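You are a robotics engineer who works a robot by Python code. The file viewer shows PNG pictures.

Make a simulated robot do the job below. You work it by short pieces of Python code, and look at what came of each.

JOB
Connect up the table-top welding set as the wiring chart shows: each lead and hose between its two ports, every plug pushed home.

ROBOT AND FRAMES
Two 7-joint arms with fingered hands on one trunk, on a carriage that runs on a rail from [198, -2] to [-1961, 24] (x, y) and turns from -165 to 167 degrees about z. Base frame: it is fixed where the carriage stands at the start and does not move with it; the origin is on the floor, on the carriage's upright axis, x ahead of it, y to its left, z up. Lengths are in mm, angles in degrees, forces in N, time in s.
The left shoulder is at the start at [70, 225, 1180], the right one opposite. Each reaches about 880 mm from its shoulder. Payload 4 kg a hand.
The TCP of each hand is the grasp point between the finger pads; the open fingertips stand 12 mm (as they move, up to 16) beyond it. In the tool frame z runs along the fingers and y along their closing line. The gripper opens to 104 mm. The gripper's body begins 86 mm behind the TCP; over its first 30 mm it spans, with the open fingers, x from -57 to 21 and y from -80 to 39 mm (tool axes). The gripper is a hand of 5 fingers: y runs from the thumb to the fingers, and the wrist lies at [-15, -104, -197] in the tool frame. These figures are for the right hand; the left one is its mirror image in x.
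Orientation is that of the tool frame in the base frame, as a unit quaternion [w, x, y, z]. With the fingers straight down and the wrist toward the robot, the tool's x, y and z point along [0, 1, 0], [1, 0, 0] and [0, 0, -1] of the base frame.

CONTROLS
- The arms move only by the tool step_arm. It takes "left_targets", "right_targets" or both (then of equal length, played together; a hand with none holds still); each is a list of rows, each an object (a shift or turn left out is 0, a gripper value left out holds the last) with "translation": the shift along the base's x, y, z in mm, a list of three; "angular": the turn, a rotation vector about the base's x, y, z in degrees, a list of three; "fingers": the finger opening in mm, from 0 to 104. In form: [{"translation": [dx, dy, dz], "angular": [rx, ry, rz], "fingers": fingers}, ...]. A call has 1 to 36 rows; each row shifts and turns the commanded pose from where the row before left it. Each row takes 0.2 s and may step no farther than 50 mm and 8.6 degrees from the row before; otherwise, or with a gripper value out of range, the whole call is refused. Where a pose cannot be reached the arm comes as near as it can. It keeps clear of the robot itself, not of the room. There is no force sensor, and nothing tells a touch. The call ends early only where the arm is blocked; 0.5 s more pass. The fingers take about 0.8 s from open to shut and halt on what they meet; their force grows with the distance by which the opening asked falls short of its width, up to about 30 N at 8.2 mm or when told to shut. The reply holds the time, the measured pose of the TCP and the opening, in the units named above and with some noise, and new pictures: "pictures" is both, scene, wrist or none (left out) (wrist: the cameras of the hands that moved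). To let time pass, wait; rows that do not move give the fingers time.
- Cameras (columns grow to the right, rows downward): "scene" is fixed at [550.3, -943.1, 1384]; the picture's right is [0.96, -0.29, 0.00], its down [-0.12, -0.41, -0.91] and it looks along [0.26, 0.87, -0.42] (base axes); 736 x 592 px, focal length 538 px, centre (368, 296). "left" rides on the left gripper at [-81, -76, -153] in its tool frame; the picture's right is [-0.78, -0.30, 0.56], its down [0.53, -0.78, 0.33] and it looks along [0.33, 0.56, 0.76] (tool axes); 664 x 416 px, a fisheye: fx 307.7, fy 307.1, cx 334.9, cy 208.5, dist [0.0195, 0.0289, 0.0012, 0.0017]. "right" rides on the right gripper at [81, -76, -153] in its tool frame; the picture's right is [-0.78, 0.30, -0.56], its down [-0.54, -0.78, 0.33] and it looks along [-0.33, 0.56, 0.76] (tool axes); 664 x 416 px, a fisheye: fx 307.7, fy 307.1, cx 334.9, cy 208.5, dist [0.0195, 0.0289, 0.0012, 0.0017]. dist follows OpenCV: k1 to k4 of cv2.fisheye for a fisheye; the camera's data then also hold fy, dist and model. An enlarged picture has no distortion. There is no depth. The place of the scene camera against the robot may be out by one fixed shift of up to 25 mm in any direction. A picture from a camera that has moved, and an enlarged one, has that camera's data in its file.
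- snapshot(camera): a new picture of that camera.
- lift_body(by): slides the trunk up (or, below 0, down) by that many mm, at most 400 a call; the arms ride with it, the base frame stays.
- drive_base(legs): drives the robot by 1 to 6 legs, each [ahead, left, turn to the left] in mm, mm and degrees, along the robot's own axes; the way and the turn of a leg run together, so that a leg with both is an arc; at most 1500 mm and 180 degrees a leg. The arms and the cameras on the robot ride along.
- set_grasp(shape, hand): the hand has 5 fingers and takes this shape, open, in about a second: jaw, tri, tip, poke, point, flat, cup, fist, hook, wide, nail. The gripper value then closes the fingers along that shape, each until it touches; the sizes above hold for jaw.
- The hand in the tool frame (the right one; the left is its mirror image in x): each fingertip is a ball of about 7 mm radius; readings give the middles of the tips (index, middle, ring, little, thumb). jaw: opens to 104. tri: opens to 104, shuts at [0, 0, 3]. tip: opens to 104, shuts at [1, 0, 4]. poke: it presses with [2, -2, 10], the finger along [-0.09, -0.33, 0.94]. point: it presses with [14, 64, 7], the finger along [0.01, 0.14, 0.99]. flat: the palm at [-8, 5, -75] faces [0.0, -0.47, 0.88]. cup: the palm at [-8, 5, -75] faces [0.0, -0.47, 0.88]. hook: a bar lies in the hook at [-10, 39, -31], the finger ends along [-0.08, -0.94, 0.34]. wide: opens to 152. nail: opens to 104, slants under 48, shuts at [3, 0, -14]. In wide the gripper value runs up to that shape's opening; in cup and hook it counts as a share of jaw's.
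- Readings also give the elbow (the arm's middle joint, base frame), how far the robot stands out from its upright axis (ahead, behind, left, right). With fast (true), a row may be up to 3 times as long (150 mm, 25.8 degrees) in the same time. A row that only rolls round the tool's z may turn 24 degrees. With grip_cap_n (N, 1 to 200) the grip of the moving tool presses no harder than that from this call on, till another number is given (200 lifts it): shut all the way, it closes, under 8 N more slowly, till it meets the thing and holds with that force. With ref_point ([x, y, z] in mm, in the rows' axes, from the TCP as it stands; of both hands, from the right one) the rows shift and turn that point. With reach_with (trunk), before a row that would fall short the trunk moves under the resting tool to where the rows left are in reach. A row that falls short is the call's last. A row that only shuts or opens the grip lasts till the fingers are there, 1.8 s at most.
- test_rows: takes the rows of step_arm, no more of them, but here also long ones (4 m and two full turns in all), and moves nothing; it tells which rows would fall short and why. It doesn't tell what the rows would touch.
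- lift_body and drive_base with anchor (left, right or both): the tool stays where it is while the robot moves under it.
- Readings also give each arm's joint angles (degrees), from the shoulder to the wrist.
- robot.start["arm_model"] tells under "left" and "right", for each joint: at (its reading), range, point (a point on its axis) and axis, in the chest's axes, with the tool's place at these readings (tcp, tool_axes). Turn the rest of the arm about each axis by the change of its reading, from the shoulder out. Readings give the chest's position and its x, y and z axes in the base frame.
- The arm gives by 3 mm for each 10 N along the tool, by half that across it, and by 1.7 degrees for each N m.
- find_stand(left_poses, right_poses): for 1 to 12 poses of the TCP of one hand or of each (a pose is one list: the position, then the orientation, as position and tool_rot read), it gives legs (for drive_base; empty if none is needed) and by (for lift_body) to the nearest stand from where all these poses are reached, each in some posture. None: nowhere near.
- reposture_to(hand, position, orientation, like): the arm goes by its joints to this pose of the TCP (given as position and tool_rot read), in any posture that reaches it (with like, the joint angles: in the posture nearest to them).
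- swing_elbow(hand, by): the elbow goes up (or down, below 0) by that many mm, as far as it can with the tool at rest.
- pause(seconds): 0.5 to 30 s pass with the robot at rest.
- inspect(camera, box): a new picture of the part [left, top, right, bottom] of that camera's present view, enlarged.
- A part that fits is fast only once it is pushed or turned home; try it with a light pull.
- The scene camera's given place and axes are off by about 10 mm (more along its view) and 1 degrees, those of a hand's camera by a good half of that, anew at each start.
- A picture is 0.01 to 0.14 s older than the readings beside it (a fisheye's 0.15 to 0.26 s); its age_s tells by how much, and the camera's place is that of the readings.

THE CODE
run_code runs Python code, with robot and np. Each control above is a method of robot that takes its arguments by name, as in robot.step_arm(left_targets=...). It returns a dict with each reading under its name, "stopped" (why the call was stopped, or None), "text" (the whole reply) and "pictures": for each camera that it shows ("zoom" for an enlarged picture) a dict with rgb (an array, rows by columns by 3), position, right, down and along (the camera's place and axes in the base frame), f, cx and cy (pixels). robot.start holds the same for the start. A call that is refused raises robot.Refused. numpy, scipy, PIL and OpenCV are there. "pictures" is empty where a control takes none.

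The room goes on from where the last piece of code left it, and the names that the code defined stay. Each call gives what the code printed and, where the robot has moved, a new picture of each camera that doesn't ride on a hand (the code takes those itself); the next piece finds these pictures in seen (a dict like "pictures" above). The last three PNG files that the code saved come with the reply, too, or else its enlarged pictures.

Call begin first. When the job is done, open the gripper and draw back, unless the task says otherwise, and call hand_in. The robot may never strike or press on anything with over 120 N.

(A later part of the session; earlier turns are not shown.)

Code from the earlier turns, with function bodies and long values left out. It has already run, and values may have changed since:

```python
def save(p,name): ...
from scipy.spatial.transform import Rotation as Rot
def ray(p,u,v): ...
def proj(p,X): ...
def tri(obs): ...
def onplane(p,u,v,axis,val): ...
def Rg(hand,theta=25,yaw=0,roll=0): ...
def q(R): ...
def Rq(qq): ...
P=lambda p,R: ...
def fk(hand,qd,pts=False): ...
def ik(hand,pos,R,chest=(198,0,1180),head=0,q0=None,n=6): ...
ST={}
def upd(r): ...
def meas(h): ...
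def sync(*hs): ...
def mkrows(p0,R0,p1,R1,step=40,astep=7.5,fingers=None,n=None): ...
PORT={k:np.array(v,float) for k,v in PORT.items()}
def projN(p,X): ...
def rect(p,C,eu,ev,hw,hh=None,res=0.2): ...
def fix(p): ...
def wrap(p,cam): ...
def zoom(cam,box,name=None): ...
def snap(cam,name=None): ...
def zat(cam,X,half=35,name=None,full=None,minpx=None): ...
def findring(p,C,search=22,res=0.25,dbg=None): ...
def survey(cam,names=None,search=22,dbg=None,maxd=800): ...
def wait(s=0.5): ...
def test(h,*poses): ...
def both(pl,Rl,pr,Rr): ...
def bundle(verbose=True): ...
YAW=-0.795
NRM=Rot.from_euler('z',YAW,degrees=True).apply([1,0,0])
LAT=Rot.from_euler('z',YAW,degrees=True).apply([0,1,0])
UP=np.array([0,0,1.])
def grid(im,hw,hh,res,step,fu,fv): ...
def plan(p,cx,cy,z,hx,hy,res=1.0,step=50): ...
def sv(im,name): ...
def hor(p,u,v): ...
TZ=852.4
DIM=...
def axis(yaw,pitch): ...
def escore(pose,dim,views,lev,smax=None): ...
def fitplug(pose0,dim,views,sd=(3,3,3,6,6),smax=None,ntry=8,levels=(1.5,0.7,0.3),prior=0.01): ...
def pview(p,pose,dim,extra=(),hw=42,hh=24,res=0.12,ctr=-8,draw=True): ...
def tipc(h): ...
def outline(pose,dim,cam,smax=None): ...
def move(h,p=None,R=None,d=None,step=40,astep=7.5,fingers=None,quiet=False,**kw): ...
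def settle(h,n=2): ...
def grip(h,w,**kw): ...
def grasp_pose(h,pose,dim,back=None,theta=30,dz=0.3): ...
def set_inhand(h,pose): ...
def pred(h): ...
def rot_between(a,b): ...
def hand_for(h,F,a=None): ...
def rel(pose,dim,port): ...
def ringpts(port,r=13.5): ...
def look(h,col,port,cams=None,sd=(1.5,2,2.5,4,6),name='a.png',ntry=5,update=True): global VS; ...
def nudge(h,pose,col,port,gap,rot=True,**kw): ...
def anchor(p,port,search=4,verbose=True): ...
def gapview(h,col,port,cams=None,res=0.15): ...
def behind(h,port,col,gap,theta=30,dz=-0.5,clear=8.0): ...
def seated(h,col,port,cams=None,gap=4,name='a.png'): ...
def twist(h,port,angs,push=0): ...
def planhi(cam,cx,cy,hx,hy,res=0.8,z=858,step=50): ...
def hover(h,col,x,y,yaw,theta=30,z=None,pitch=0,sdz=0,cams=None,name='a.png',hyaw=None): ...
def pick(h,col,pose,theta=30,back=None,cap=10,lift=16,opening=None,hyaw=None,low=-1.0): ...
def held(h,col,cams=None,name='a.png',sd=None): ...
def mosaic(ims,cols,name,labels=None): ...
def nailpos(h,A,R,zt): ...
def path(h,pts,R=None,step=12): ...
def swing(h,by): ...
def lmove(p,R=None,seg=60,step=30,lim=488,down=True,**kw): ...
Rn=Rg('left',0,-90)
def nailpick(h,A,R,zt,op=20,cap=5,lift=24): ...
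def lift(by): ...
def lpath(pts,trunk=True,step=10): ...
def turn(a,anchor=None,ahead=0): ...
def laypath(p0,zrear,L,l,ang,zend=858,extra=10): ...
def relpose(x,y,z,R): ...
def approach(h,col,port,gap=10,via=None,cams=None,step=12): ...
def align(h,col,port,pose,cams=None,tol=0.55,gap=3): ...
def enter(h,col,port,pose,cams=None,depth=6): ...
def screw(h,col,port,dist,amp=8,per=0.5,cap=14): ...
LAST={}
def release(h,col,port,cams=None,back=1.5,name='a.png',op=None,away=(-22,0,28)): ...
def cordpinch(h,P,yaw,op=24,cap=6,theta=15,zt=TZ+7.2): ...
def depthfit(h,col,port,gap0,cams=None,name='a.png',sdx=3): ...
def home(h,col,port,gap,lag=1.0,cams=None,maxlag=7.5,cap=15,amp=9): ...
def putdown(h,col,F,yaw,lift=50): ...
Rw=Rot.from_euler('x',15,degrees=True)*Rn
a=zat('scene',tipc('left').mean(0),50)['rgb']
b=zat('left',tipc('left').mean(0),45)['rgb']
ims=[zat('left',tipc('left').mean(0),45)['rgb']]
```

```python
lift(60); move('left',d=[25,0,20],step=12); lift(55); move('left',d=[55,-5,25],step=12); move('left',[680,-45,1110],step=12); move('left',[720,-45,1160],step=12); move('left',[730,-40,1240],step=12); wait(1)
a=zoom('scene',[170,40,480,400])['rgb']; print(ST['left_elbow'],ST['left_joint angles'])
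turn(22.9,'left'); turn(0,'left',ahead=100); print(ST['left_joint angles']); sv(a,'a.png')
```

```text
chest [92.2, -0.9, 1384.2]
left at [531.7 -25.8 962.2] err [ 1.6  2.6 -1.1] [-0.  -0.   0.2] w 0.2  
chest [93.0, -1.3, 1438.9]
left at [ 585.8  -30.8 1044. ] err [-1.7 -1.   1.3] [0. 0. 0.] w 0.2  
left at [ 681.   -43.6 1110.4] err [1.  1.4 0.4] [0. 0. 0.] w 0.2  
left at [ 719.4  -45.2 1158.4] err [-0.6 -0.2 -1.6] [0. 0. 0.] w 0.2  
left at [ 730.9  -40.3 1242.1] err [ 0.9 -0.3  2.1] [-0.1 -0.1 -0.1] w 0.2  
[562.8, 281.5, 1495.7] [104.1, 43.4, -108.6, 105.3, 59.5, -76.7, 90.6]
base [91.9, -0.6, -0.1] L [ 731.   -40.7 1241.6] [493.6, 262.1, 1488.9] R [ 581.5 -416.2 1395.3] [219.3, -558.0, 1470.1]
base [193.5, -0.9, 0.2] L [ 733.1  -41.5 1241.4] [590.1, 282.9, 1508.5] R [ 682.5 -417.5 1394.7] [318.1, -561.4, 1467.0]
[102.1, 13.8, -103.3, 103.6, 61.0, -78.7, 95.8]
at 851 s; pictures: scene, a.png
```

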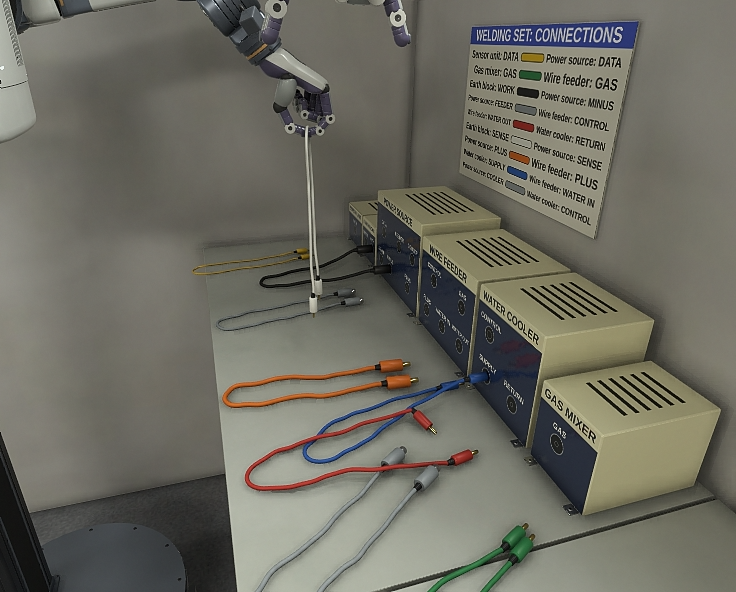

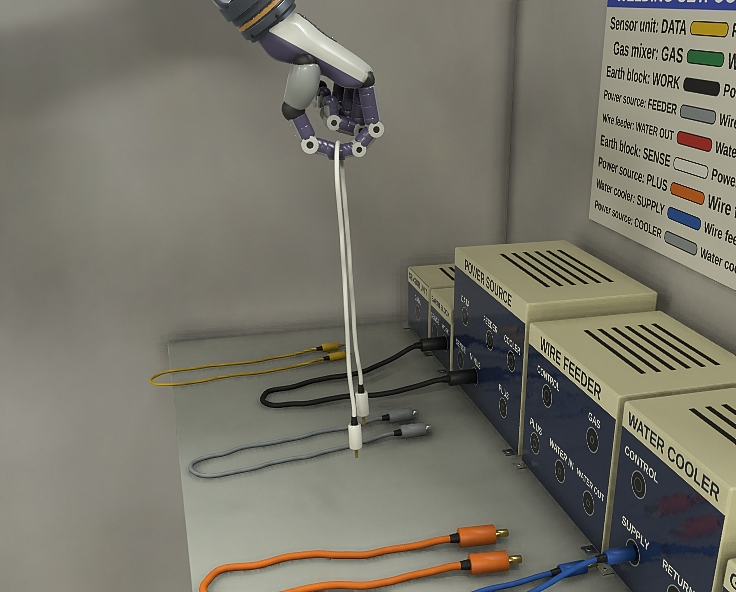

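```python
swing('left',-230); lmove([800,270,1245],step=14); lmove([900,275,1245],step=10); wait(3)
ZS=zat('scene',[905,275,945],75); ZL=zat('left',[905,275,945],75); mosaic([ZS['rgb'],ZL['rgb']],2,'b.png'); sv(planhi('left',800,290,170,170,res=0.5),'a.png')
```

```text
elbow [562.3, 247.2, 1280.9] [59.9, 6.5, -57.5, 103.6, 23.6, -109.5, 63.1]
left at [ 800.8  269.3 1246.6] elbow [466.0, 470.3, 1326.5]
left at [ 898.4  275.6 1244.2] elbow [523.6, 417.6, 1332.4]
at 874 s; pictures: scene, b.png, a.png
```

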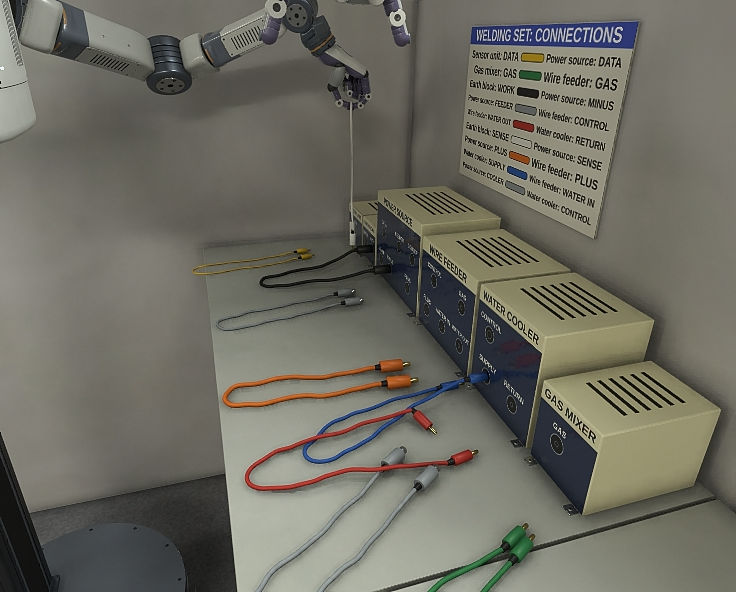

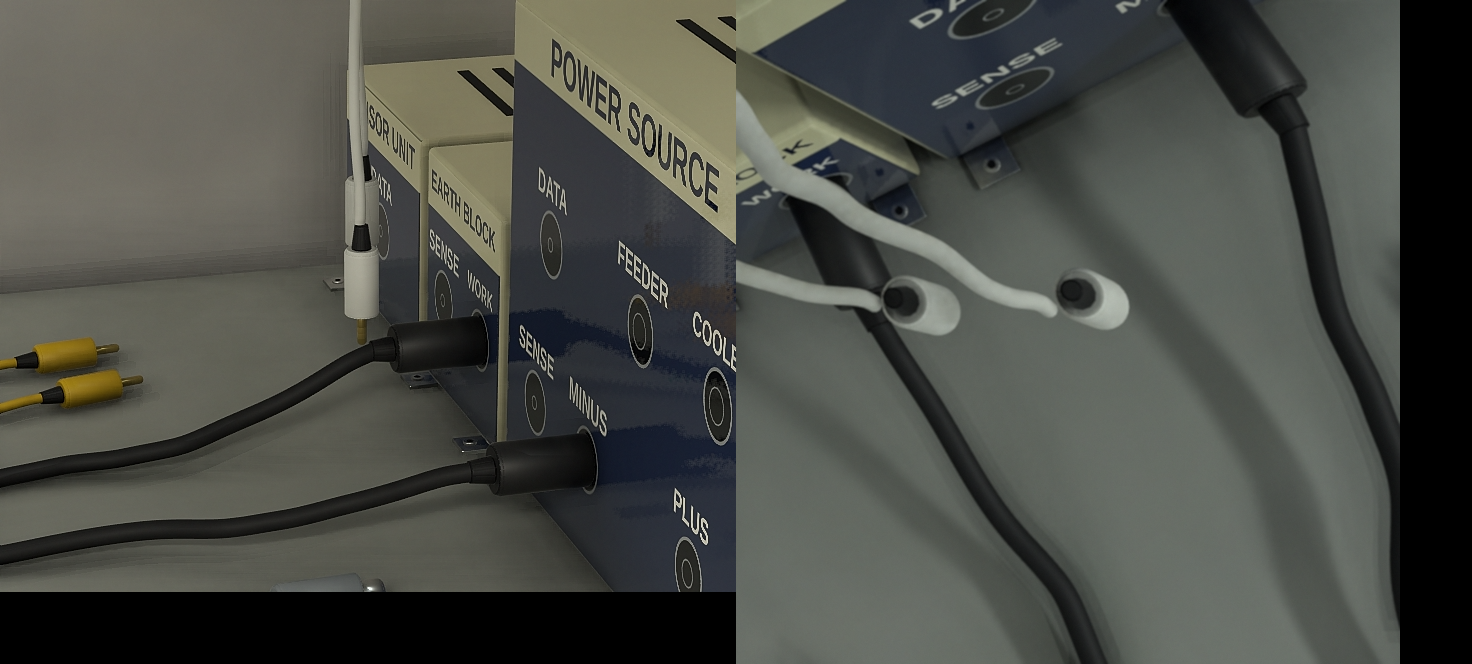

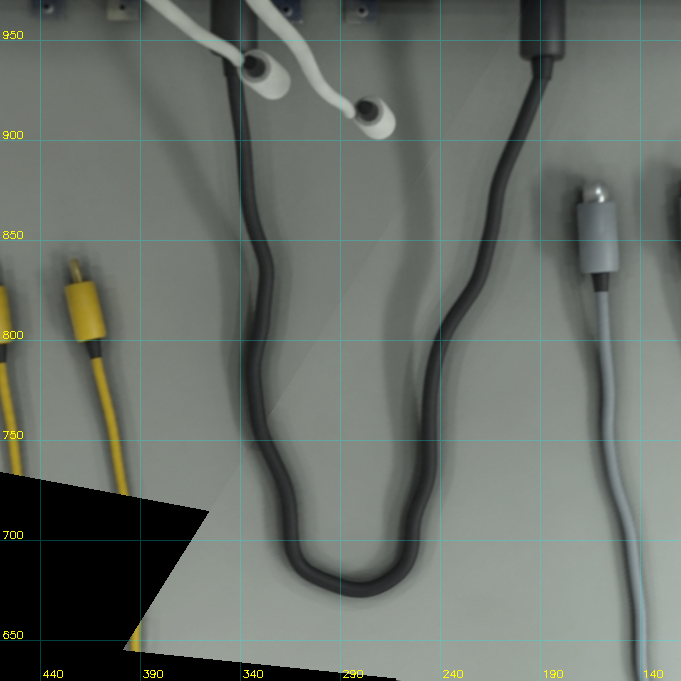

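```python
a=tri([(ZS,361,226),(ZL,335,290)]); b=tri([(ZS,364,156),(ZL,160,299)]); print(a,b); tz=tipc('left').mean(0); L=tz[2]-(a[0][2]+b[0][2])/2; print(L)
move('left',d=[22,-3,0],step=6); wait(1.5)
pts=laypath(meas('left')[0],(a[0][2]+b[0][2])/2-3,L,50,0,zend=858,extra=14); print(pts)
path('left',pts[:5],step=10); A1=zoom('scene',[200,130,480,350])['rgb']; print(ST['left_elbow'])
lpath(pts[5:],step=12); wait(); grip('left',30); wait(); move('left',d=[-14,0,0],step=6); move('left',d=[0,0,70],step=15)
lmove([720,360,1150],step=40); lift(-150); wait()
sv(planhi('left',750,260,230,170,res=0.6),'a.png'); sv(A1,'b.png')
```

```text
(array([895.4, 257.3, 981. ]), [0.8, 0.8]) (array([908.7, 296.4, 997.7]), [0.4, 0.4])
269.21951333552965
left at [ 920.7  272.5 1244. ] err [ 0.  -1.1 -1. ] [0. 0. 0.] w 0.2  
[[ 920.4  272.7 1164.2]
 [ 875.4  272.7 1145.2]
 [ 845.4  272.7 1129.2]
 [ 805.4  272.7 1116.2]
 [ 750.7  272.7 1096.9]
 [ 696.   272.7 1065.1]
 [ 647.2  272.7 1018.7]
 [ 611.7  272.7  962.4]
 [ 593.4  272.7  908.9]
 [ 587.2  272.7  858. ]]
left at [ 750.9  273.6 1097.9] err [0.2 0.9 1. ] w 0.2
[399.5, 491.0, 1276.9]
left elbow y 507.0
elbow [341.5, 480.1, 1233.4] [16.7, 51.5, -32.6, 117.1, 26.9, -70.3, 44.3]
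elbow [269.0, 445.4, 1182.2] [-3.2, 42.1, -17.8, 120.1, 17.8, -68.1, 35.2]
left at [587.9 272.2 857.8] elbow [205.9, 404.6, 1157.2] w 0.2
width 29.3 [[-1.5, 22.0, -13.1], [-2.2, -22.4, -14.3]]
left at [575.7 273.9 857.4] err [ 1.9  1.7 -0.4] [0. 0. 0.] w 29.7  
left at [574.5 274.2 927.5] err [-1.2  0.3  0.1] [0. 0. 0.] w 29.7  
elbow [303.2, 422.3, 1168.8] [4.3, 35.6, 2.8, 117.8, 30.8, -82.6, 13.7]
left at [ 723.   360.6 1148.1] elbow [348.5, 432.3, 1184.0]
chest [191.8, -1.9, 1290.1]
at 911 s; pictures: scene, a.png, b.png
```

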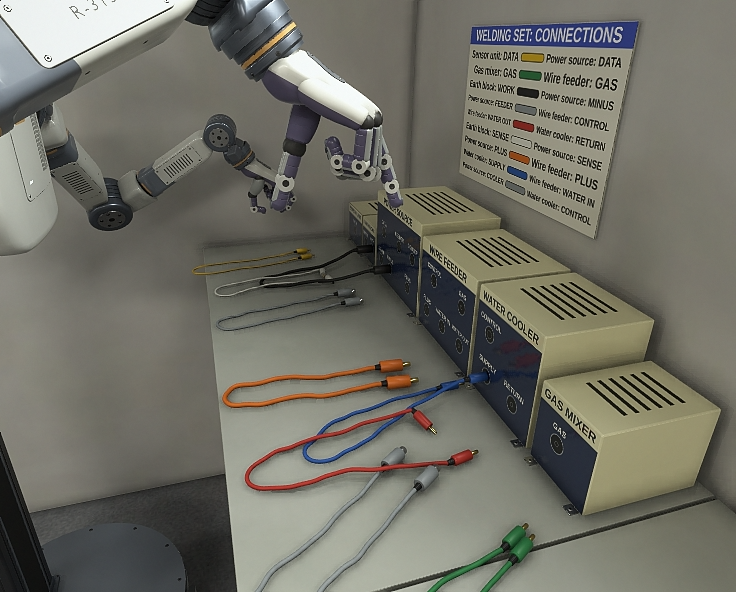

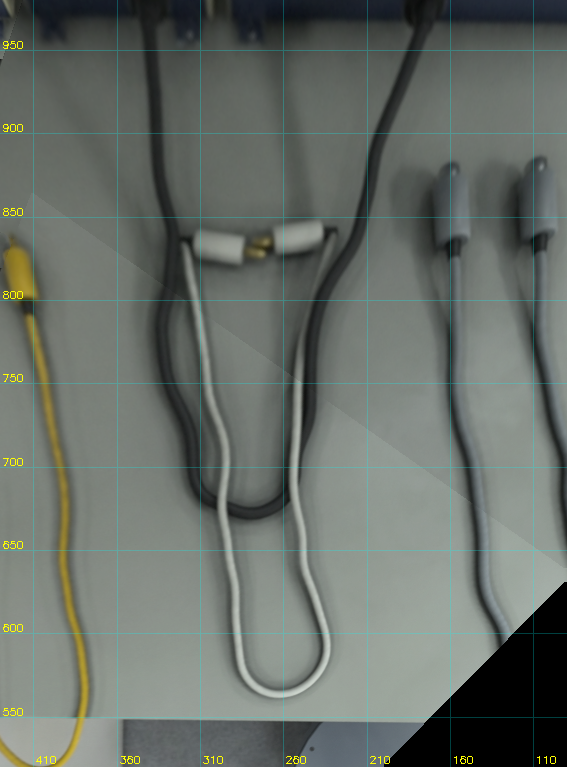

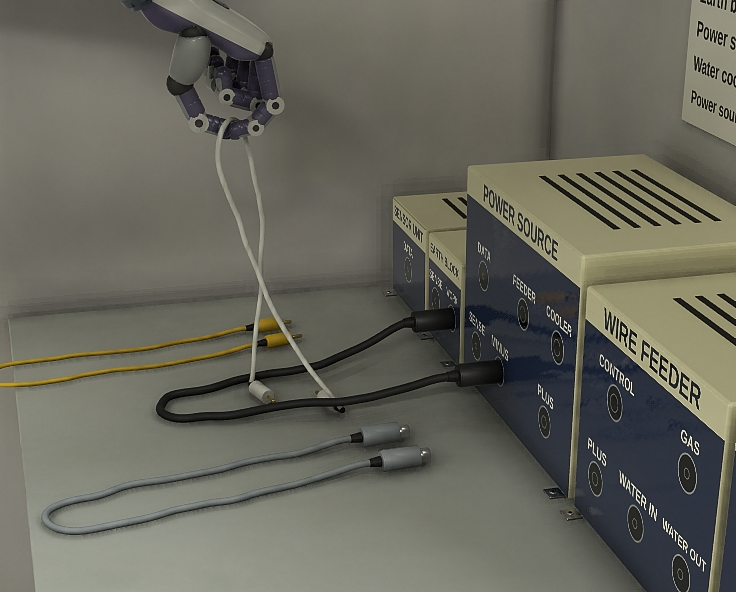

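```python
upd(robot.set_grasp(shape='tip',hand='left')); grip('left',28); move('right',[620,-430,1350],Rg('right',0,80))
lmove([825,275,935],Rg('left',0,-85)); settle('left')
vs=[zat('left',[835,275,859],65)]; DIM['white']=DIM['yellow']=(7,28,2,12)
p2,s=fitplug([838,265,859.4,97,0],DIM['white'],vs,sd=(4,4,0,6,0),ntry=6,levels=(2.5,1.2,0.6,0.3)); print(p2,s)
p1,s=fitplug([831,284,859.4,-98,0],DIM['white'],vs,sd=(4,4,0,6,0),ntry=6,levels=(2.5,1.2,0.6,0.3)); print(p1,s)
mosaic([pview(vs[0],p,DIM['white'],res=0.12,hh=30) for p in(p2,p1)],2,'a.png'); sv(plan(vs[0],835,275,859,60,75,res=0.25,step=10),'b.png')
```

```text
width 28.7 [[0.5, 20.2, 3.4], [0.2, -21.6, 2.8]]
right at [ 621.  -429.8 1348.8] err [ 1.   0.2 -1.2] [-0.1  0.2  0.2] w 98.6  
left at [824.4 274.1 934.4] elbow [429.4, 349.2, 1020.4]
[833.9 267.2 859.4  97.9   0. ] 1.2448421154558775
[827.9 284.6 859.4 -99.4   0. ] 1.0965591484131099
at 919 s; pictures: scene, a.png, b.png
```

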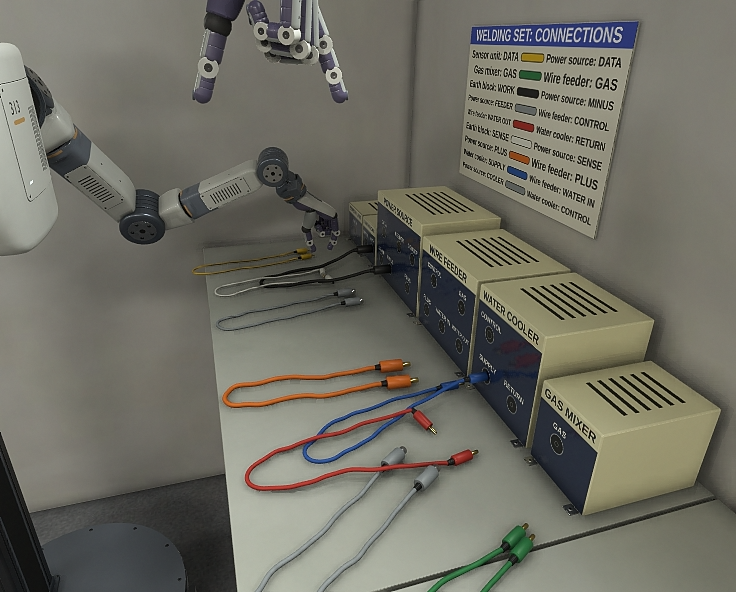

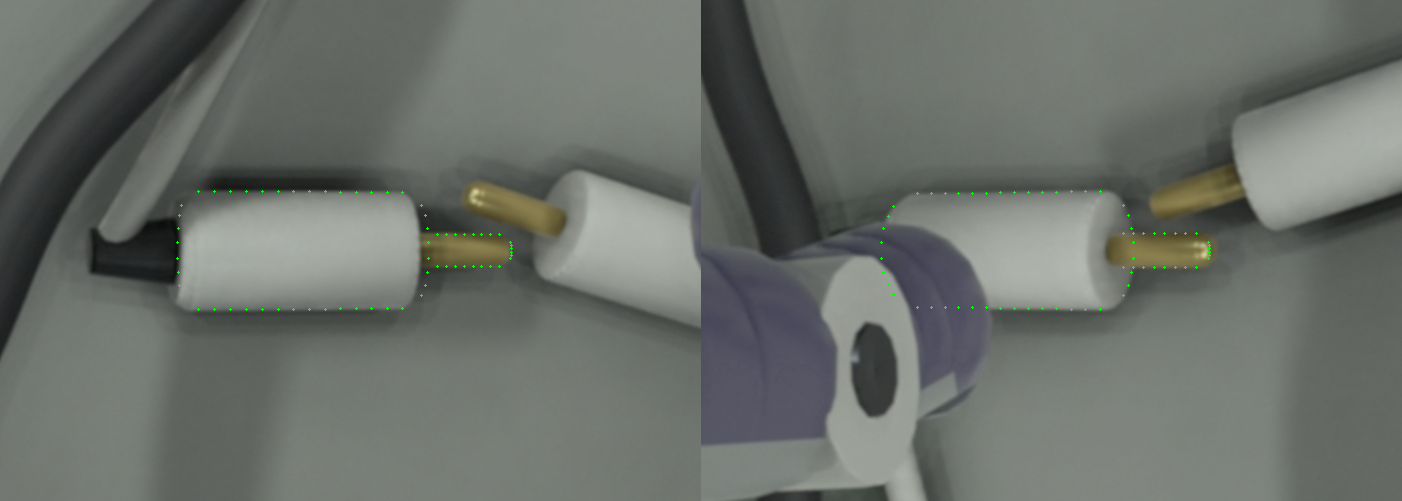

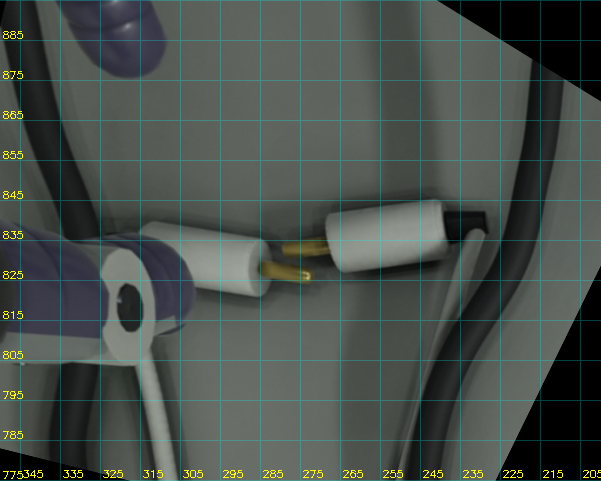

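```python
print(test('left',([836,256,863],Rg('left',0,-82)),([850,256,875],Rg('left',0,-125)),([860,252,865],Rg('left',0,-168))))
ok=pick('left','white',p2,theta=0,back=10,hyaw=p2[3]-180,opening=24,lift=10,cap=8)
if ok:
    lmove([862,256,874],Rg('left',0,-168),seg=20,step=8); print(ST['left_joint angles'],ST['left_width'])
    move('left',d=[0,0,-9],step=4); grip('left',24); move('left',d=[0,0,55],step=15)
    lmove([820,290,960],Rg('left',0,-90)); wait(); sv(planhi('left',840,275,80,90,res=0.3,step=10),'a.png')
```

```text
every row is in reach
at grasp, err [ 0.2  0.3 -0.4]
width 20.0 [[-0.5, 16.8, 4.3], [-0.1, -18.0, 3.2]]
width 10.1 [[-1.2, 11.4, 4.0], [0.3, -12.5, 2.0]]
lifted; width 8.9
left at [861.9 254.5 872.9] elbow [540.1, 326.3, 1126.7]
[56.0, 19.3, -26.0, 30.9, 69.5, -80.2, -87.6] 9.4
left at [862.3 254.3 865.1] err [ 0.4 -0.2  1.2] [-0.   0.1  0.1] w 10.1  
width 24.3 [[0.7, 19.7, 3.6], [0.2, -19.3, 3.3]]
left at [862.8 255.4 920.6] err [0.6 1.1 0.5] [ 0.  -0.1  0.1] w 24.2  
left at [821.2 290.4 958.7] elbow [428.4, 387.4, 1041.5]
at 947 s; pictures: scene, a.png
```

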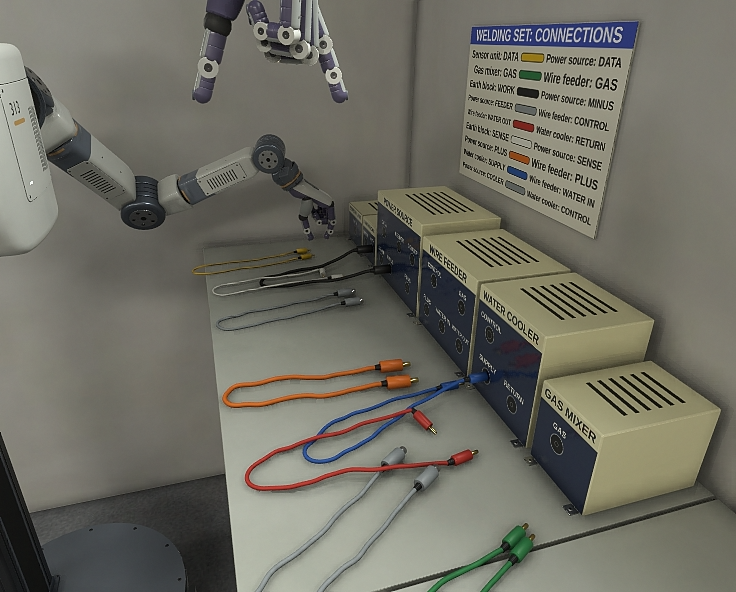

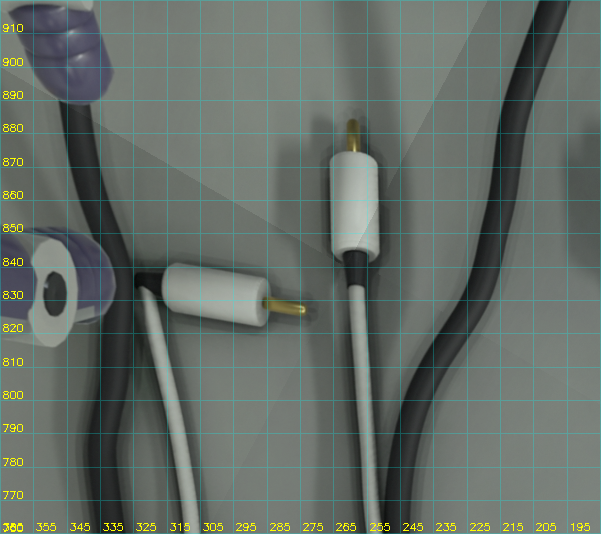

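```python
lmove([825,325,935],Rg('left',30,-99)); print(ST['left_joint angles'])
pose=hover('left','white',828,285,-99,name='b.png'); print(ST['left_elbow'])
if ST['left_elbow'][1]<490 and pick('left','white',pose,back=16,opening=24):
    held('left','white',name='a.png')
    lmove([840,310,930],Rg('left',30,-60),seg=25,step=8); lmove([860,350,945],Rg('left',30,0),seg=25,step=8); wait(); print(ST['left_width'],ST['left_joint angles'])
    zoom('scene',[200,210,420,340],'c.png')
```

```text
left at [825.4 324.9 934.7] elbow [424.8, 400.3, 1049.6]
[30.3, 31.2, -2.6, 70.7, 64.4, -72.3, -8.3]
white [828.5 285.1 859.4 -99.8   0. ] score 1.36
[438.1, 394.1, 1054.6]
at grasp, err [0.3 2.  0.3]
width 17.1 [[-1.0, 18.7, 3.1], [-1.8, -17.9, 2.4]]
width 5.8 [[-0.7, 10.0, 4.2], [-1.4, -12.5, 2.8]]
lifted; width 4.9
at 964 s; pictures: scene, b.png
```

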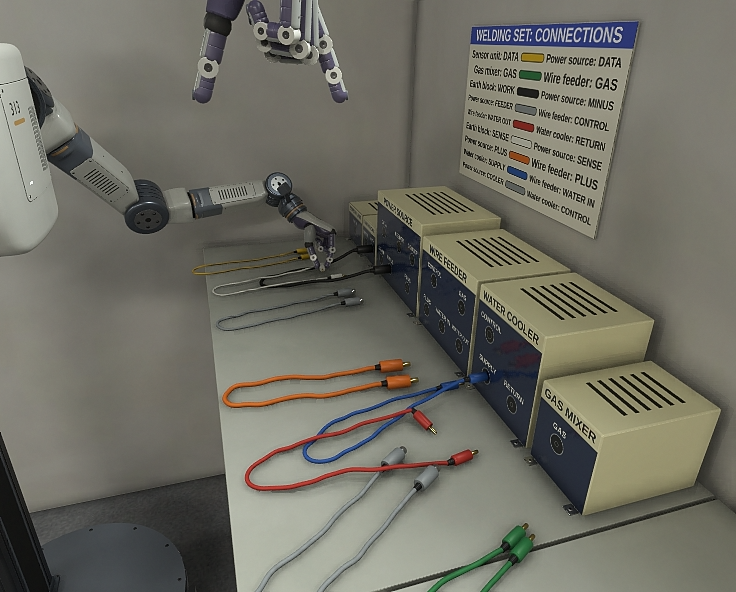

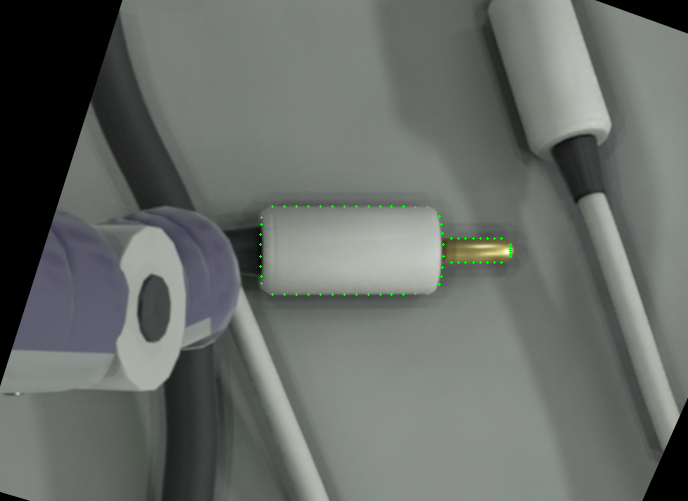

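```python
wait(1); print(ST['left_width'],tipc('left'),pred('left')); held('left','white',cams=['left'],name='a.png'); zat('scene',pred('left')[:3],45,'b.png');
```

```text
4.9 [[840.6 297.8 874.2]
 [817.8 302.5 875.1]] [827.2 284.4 874.3 -99.9   0.2]
held [0.3 1.3 0.  0.6 0. ] [-99.3   0.2] score 0.94 w 4.9
at 965 s; pictures: scene, a.png, b.png
```

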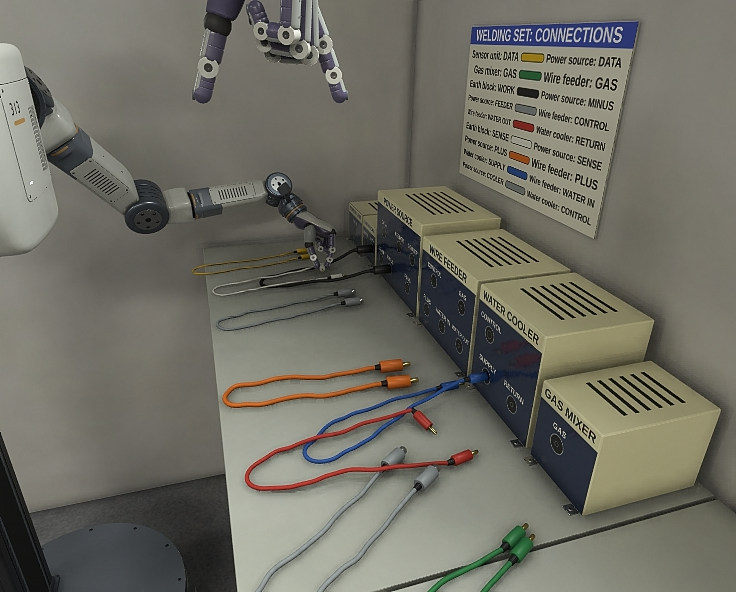

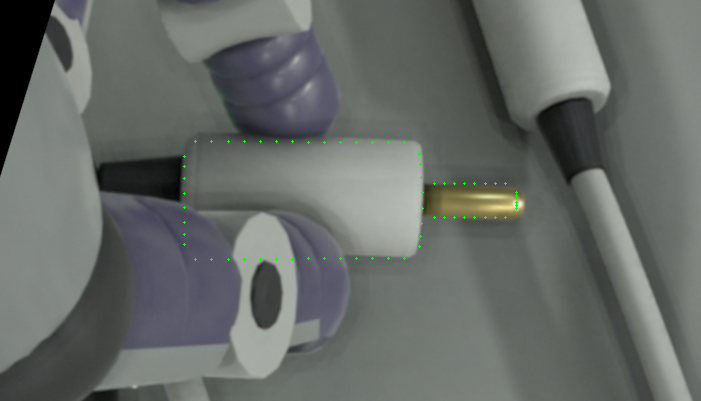

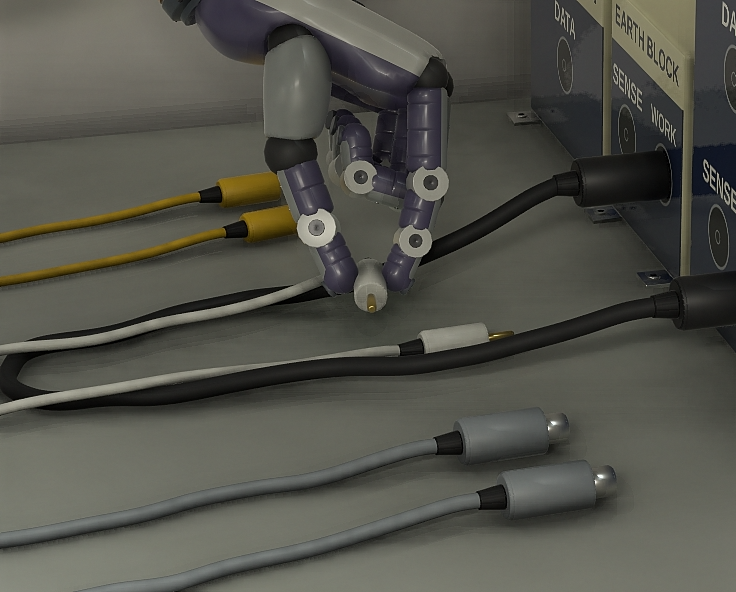

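```python
DIM['white']=DIM['yellow']=(7,28,2,12.8)
def sep(h): f=np.array(ST[h+'_fingertips']); return float(f[0,1]-f[4,1])
_pick=pick
def pick(h,col,pose,**kw):
    r=_pick(h,col,pose,**kw); ok=sep(h)>2*DIM[col][0]+5; print('tip separation %.1f'%sep(h),ok); return ok and meas(h)[0][2]<TZ+60
lmove([840,310,925],Rg('left',30,-60),seg=25,step=8); lmove([865,355,940],Rg('left',30,0),seg=25,step=8); wait(); print(sep('left'),ST['left_joint angles'])
a=zoom('scene',[200,210,420,340])['rgb']
lmove([905,383,935],seg=25,step=8); wait(); b=zoom('scene',[200,210,420,340])['rgb']; mosaic([a,b],2,'c.png'); held('left','white',cams=['left','scene']);
```

```text
left at [840.3 310.1 925.1] elbow [386.8, 345.4, 995.4]
left at [864.9 353.3 939.6] elbow [447.0, 290.9, 1014.2]
23.1 [30.4, 12.1, -10.1, 81.8, -24.1, -87.0, 102.0]
left at [904.3 382.5 935.9] elbow [481.7, 294.6, 1035.1]
held [ 1.3 -0.2  0.1  1.8 -1.5] [ 2.  -1.4] score 0.97 w 6.6
at 978 s; pictures: scene, c.png, a.png
```

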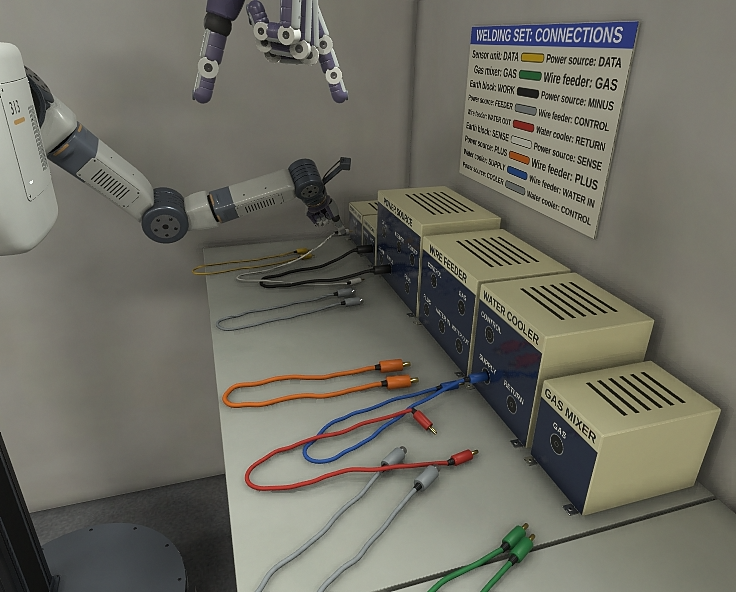

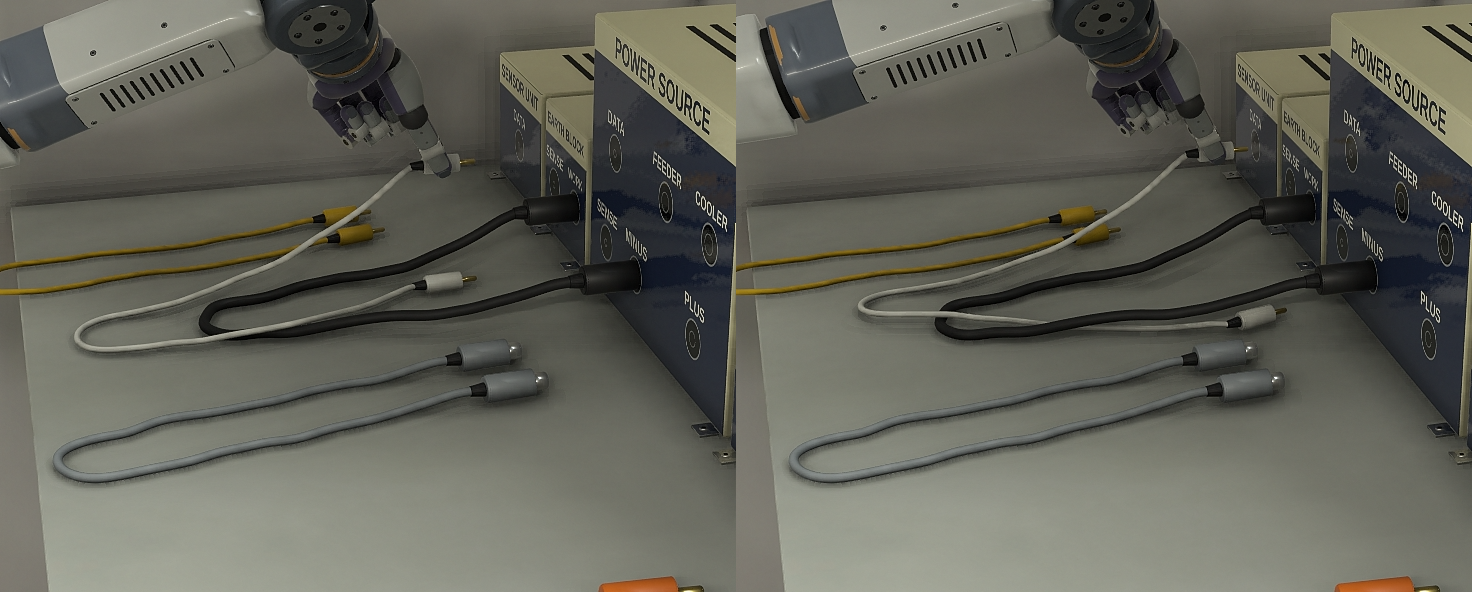

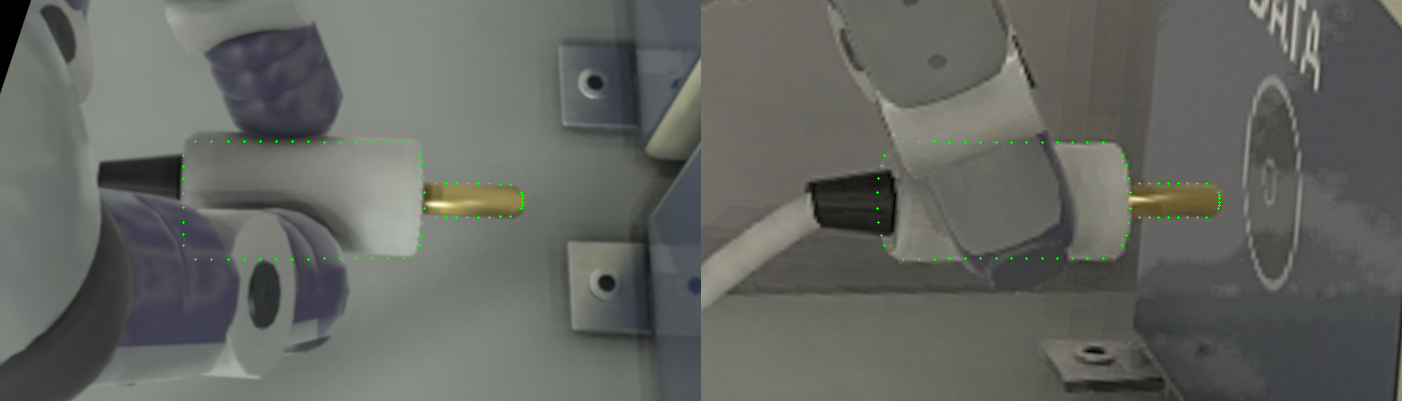

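```python
fs=snap('scene'); print('PS top',onplane(fs,421,224,0,968.5),onplane(fs,378,191,0,972.5),'WF',onplane(fs,476,282,0,965),'WC',onplane(fs,548,333,0,963))
c=snap('left'); print('cam',c['position'],meas('left')[0]); z=zat('scene',c['position'],60,full=fs)
sv(grid(rect(z,c['position'],[1,0,0],[0,0,-1],50,50,0.2),50,50,0.2,10,lambda u:'%d'%u,lambda v:'%d'%-v),'c.png')
c=pred('left'); c[3]-=1.2; set_inhand('left',c)
port='eb_sense'; pose=approach('left','white',port)
```

```text
PS top [ 968.5   16.1 1062.7] [ 972.5  290.3 1060.6] WF [ 965.  -222.6 1038.9] WC [ 963.  -419.1 1050.3]
cam [ 899.5  307.3 1112.6] [904.  382.5 936.2]
w 6.6 elbow [492.3, 290.0, 1047.6] [39.8, 11.7, -9.2, 57.3, -24.5, -69.6, 105.5]
ring left [-1.5  0.2] 0.77; ring scene [-0.6 -0.5] 0.47; pred [-10.2  -0.7   0.7   0.2   0. ] seen [gap,left,up,yaw,pitch] [-10.1  -0.6  -0.2   0.9   0.6] score 0.94
at 983 s; pictures: scene, c.png, a.png
```

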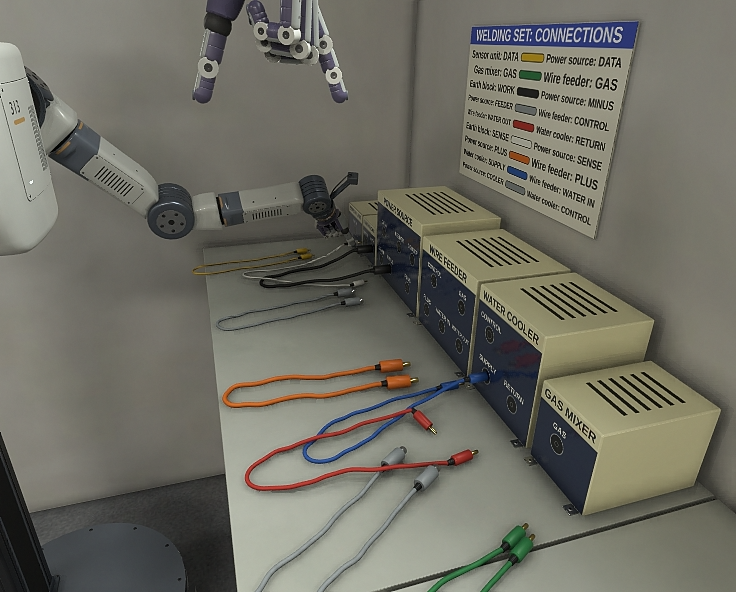

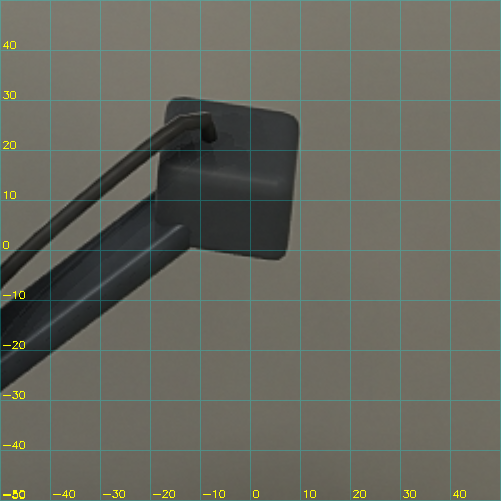

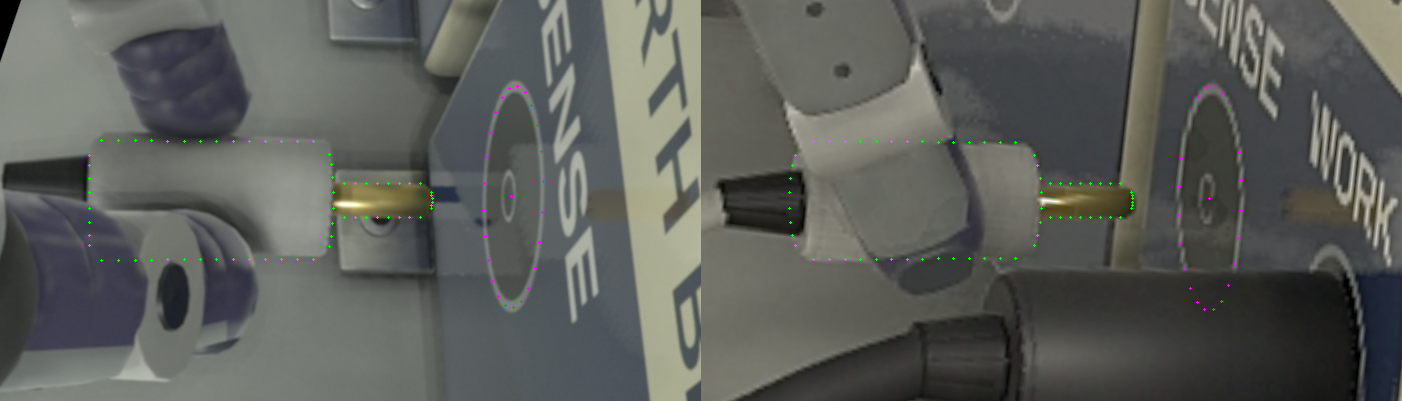

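```python
def home(h,col,port,gap,lag=1.0,cams=None,maxlag=7.5,cap=15,amp=9):
    ims=[]; w0=sep(h)
    for k in range(6):
        yw,pt=LAST['tilt']; corr=LAT*np.clip(yw*0.35,-1,1)+UP*np.clip((pt-1)*0.25,-0.8,0.5)
        if k and np.linalg.norm(corr)>0.4: move(h,d=corr,quiet=True)
        d=max(0.3,gap+3.0-lag) if k==0 else max(0.3,min(gap+4.5,maxlag)-lag)
        if k and d<1.5 and lag<maxlag-1.5: d=1.5
        screw(h,col,port,d,per=0.55 if k==0 else max(d/16,0.02)+1e-6,amp=amp,cap=cap)
        g2,im=depthfit(h,col,port,max(0,min(gap,gap+lag-d+4)*0.7),cams,name=None); lag+=d-(gap-g2); gap=g2; ims=im; print('  lag %.1f sep %.1f'%(lag,sep(h)))
        if sep(h)<w0-5: print('slipping'); break
        if gap<0.6: break
    mosaic(ims,2,'b.png'); return gap,lag
def insert(h,col,port,pose,cams=None,**kw):
    pose=align(h,col,port,pose,cams); Lp=DIM[col][3]; dep=min(6,Lp-5.5); gap=enter(h,col,port,pose,cams,depth=dep)
    if gap>Lp-2.0: print('not entered'); return gap,None
    return home(h,col,port,gap,lag=gap-(Lp-dep),cams=cams,**kw)
pose[3]-=1.0
gap,lag=insert('left','white',port,pose,cap=13)
```

```text
ring left [-0.5  0.1] 0.62; ring scene [-0.5 -0.5] 0.38; pred [-4.1  0.1  0.   0.7 -0.1] seen [gap,left,up,yaw,pitch] [-3.2  0.   0.2  1.2 -0.7] score 0.9
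hand moved [ 7.7  1.3 -0.9]
eb_sense gap 9.0 yaw 0.0 pitch -1.5 score [0.6 1. ] w 6.1
screw 9.8 hand moved [ 7.4 -0.2  1.6] w 5.7
eb_sense gap 3.9 yaw -2.5 pitch 1.5 score [0.6 0.7] w 5.7
  lag 6.9 sep 21.4
screw 0.6000000000000014 hand moved [5.  0.2 4.1] w 5.6
ring weak scene 0.14
eb_sense gap 2.7 yaw 0.0 pitch 2.5 score [0.8 0.9] w 5.6
  lag 6.3 sep 10.0
slipping
at 999 s; pictures: scene, a.png, b.png
```

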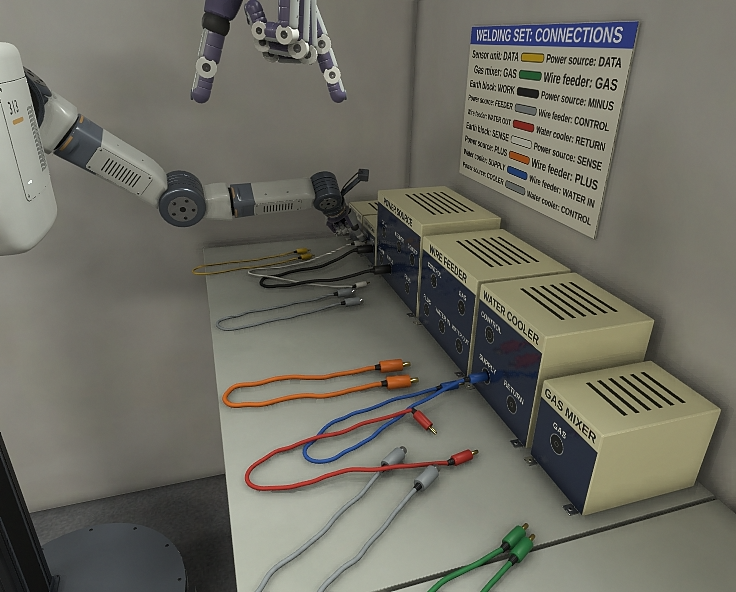

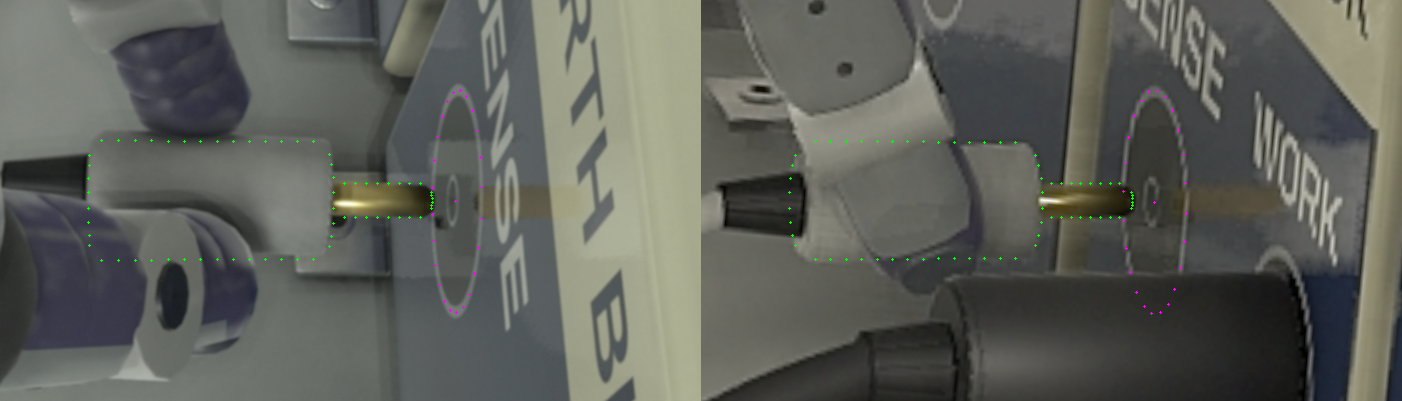

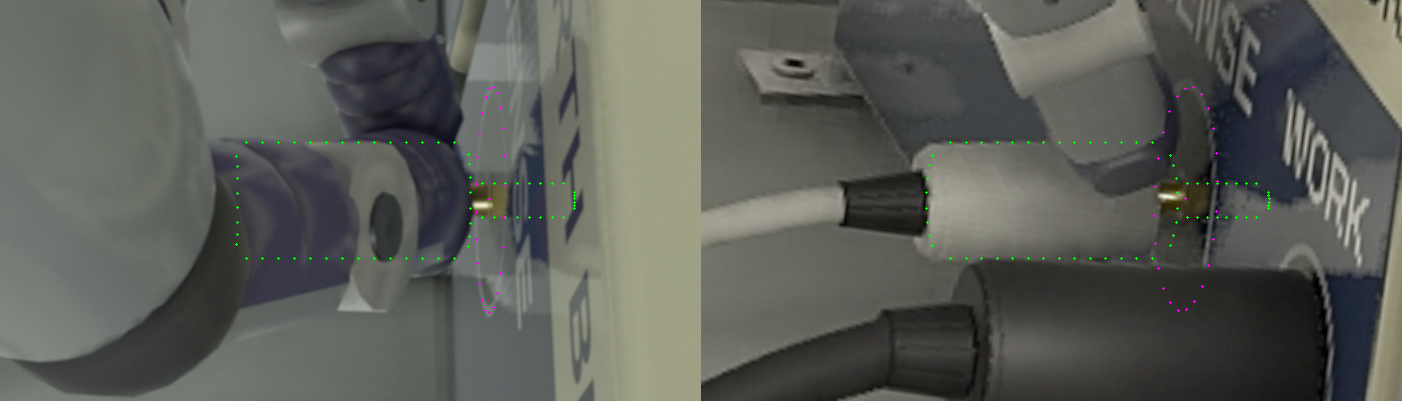

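```python
def regrasp(h,col,port,gap,theta=30,dz=-1.5,cap=13,clear=None):
    dim=DIM[col]; grip(h,2*dim[0]+11)
    pb,R=behind(h,port,col,gap,theta=theta,dz=dz,clear=-(clear or 0.27*dim[1])); settle(h); move(h,pb,R,step=6,quiet=True)
    for k in range(3):
        e=settle(h,3)[0]-pb
        if np.linalg.norm(e[1:])<0.8: break
        move(h,d=-e,quiet=True)
    print('regrasp err',e); grip(h,0,grip_cap_n=cap); settle(h); set_inhand(h,np.r_[PORT[port]-NRM*gap,YAW,0])
def home(h,col,port,gap,lag=0.0,cams=None,L=4.5,cap=14,amp=11,n=7):
    "twist in with the lag of the hand behind its command kept near L"
    ims=[]; w0=sep(h); rp=DIM[col][2]
    for k in range(n):
        yw,pt=LAST['tilt']; corr=LAT*np.clip(yw*0.3,-0.8,0.8)+UP*np.clip((pt-2)*0.2,-0.8,0.0)
        if k and np.linalg.norm(corr)>0.45: move(h,d=corr,quiet=True)
        cyc=3 if gap>2.5 else 2; prog=min(gap,cyc*np.radians(4*amp)*rp*0.9)
        d=max(0.05,prog+(L-1 if prog==gap else L)-lag)
        screw(h,col,port,d,per=d/(8*cyc)+1e-6,amp=amp,cap=cap)
        g2,im=depthfit(h,col,port,max(0,gap-prog*0.8),cams,name=None,sdx=2); lag+=d-(gap-g2); gap=g2; ims=im; print('  lag %.1f sep %.1f'%(lag,sep(h)))
        if sep(h)<w0-5: print('slipping'); break
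        if gap<0.5: break
    mosaic(ims,2,'b.png'); return gap,lag
move('left',d=[-6,0,0],quiet=True); regrasp('left','white',port,4.3)
gap,_=depthfit('left','white',port,4.3); gap,lag=home('left','white',port,gap)
```

```text
width 27.1 [[0.8, 20.1, 4.2], [0.2, -20.3, 3.0]]
regrasp err [-0.1 -0.1  0.3]
width 12.1 [[-0.9, 10.3, 4.8], [-0.4, -12.7, 2.3]]
eb_sense gap 4.7 yaw 1.5 pitch 2.5 score [0.6 0.8] w 10.3
screw 8.646902302738527 hand moved [4.8 2.4 2.2] w 10.6
eb_sense gap -0.5 yaw 2.0 pitch 3.0 score [0.6 0.9] w 10.6
  lag 3.4 sep 21.6
at 1013 s; pictures: scene, a.png, b.png
```

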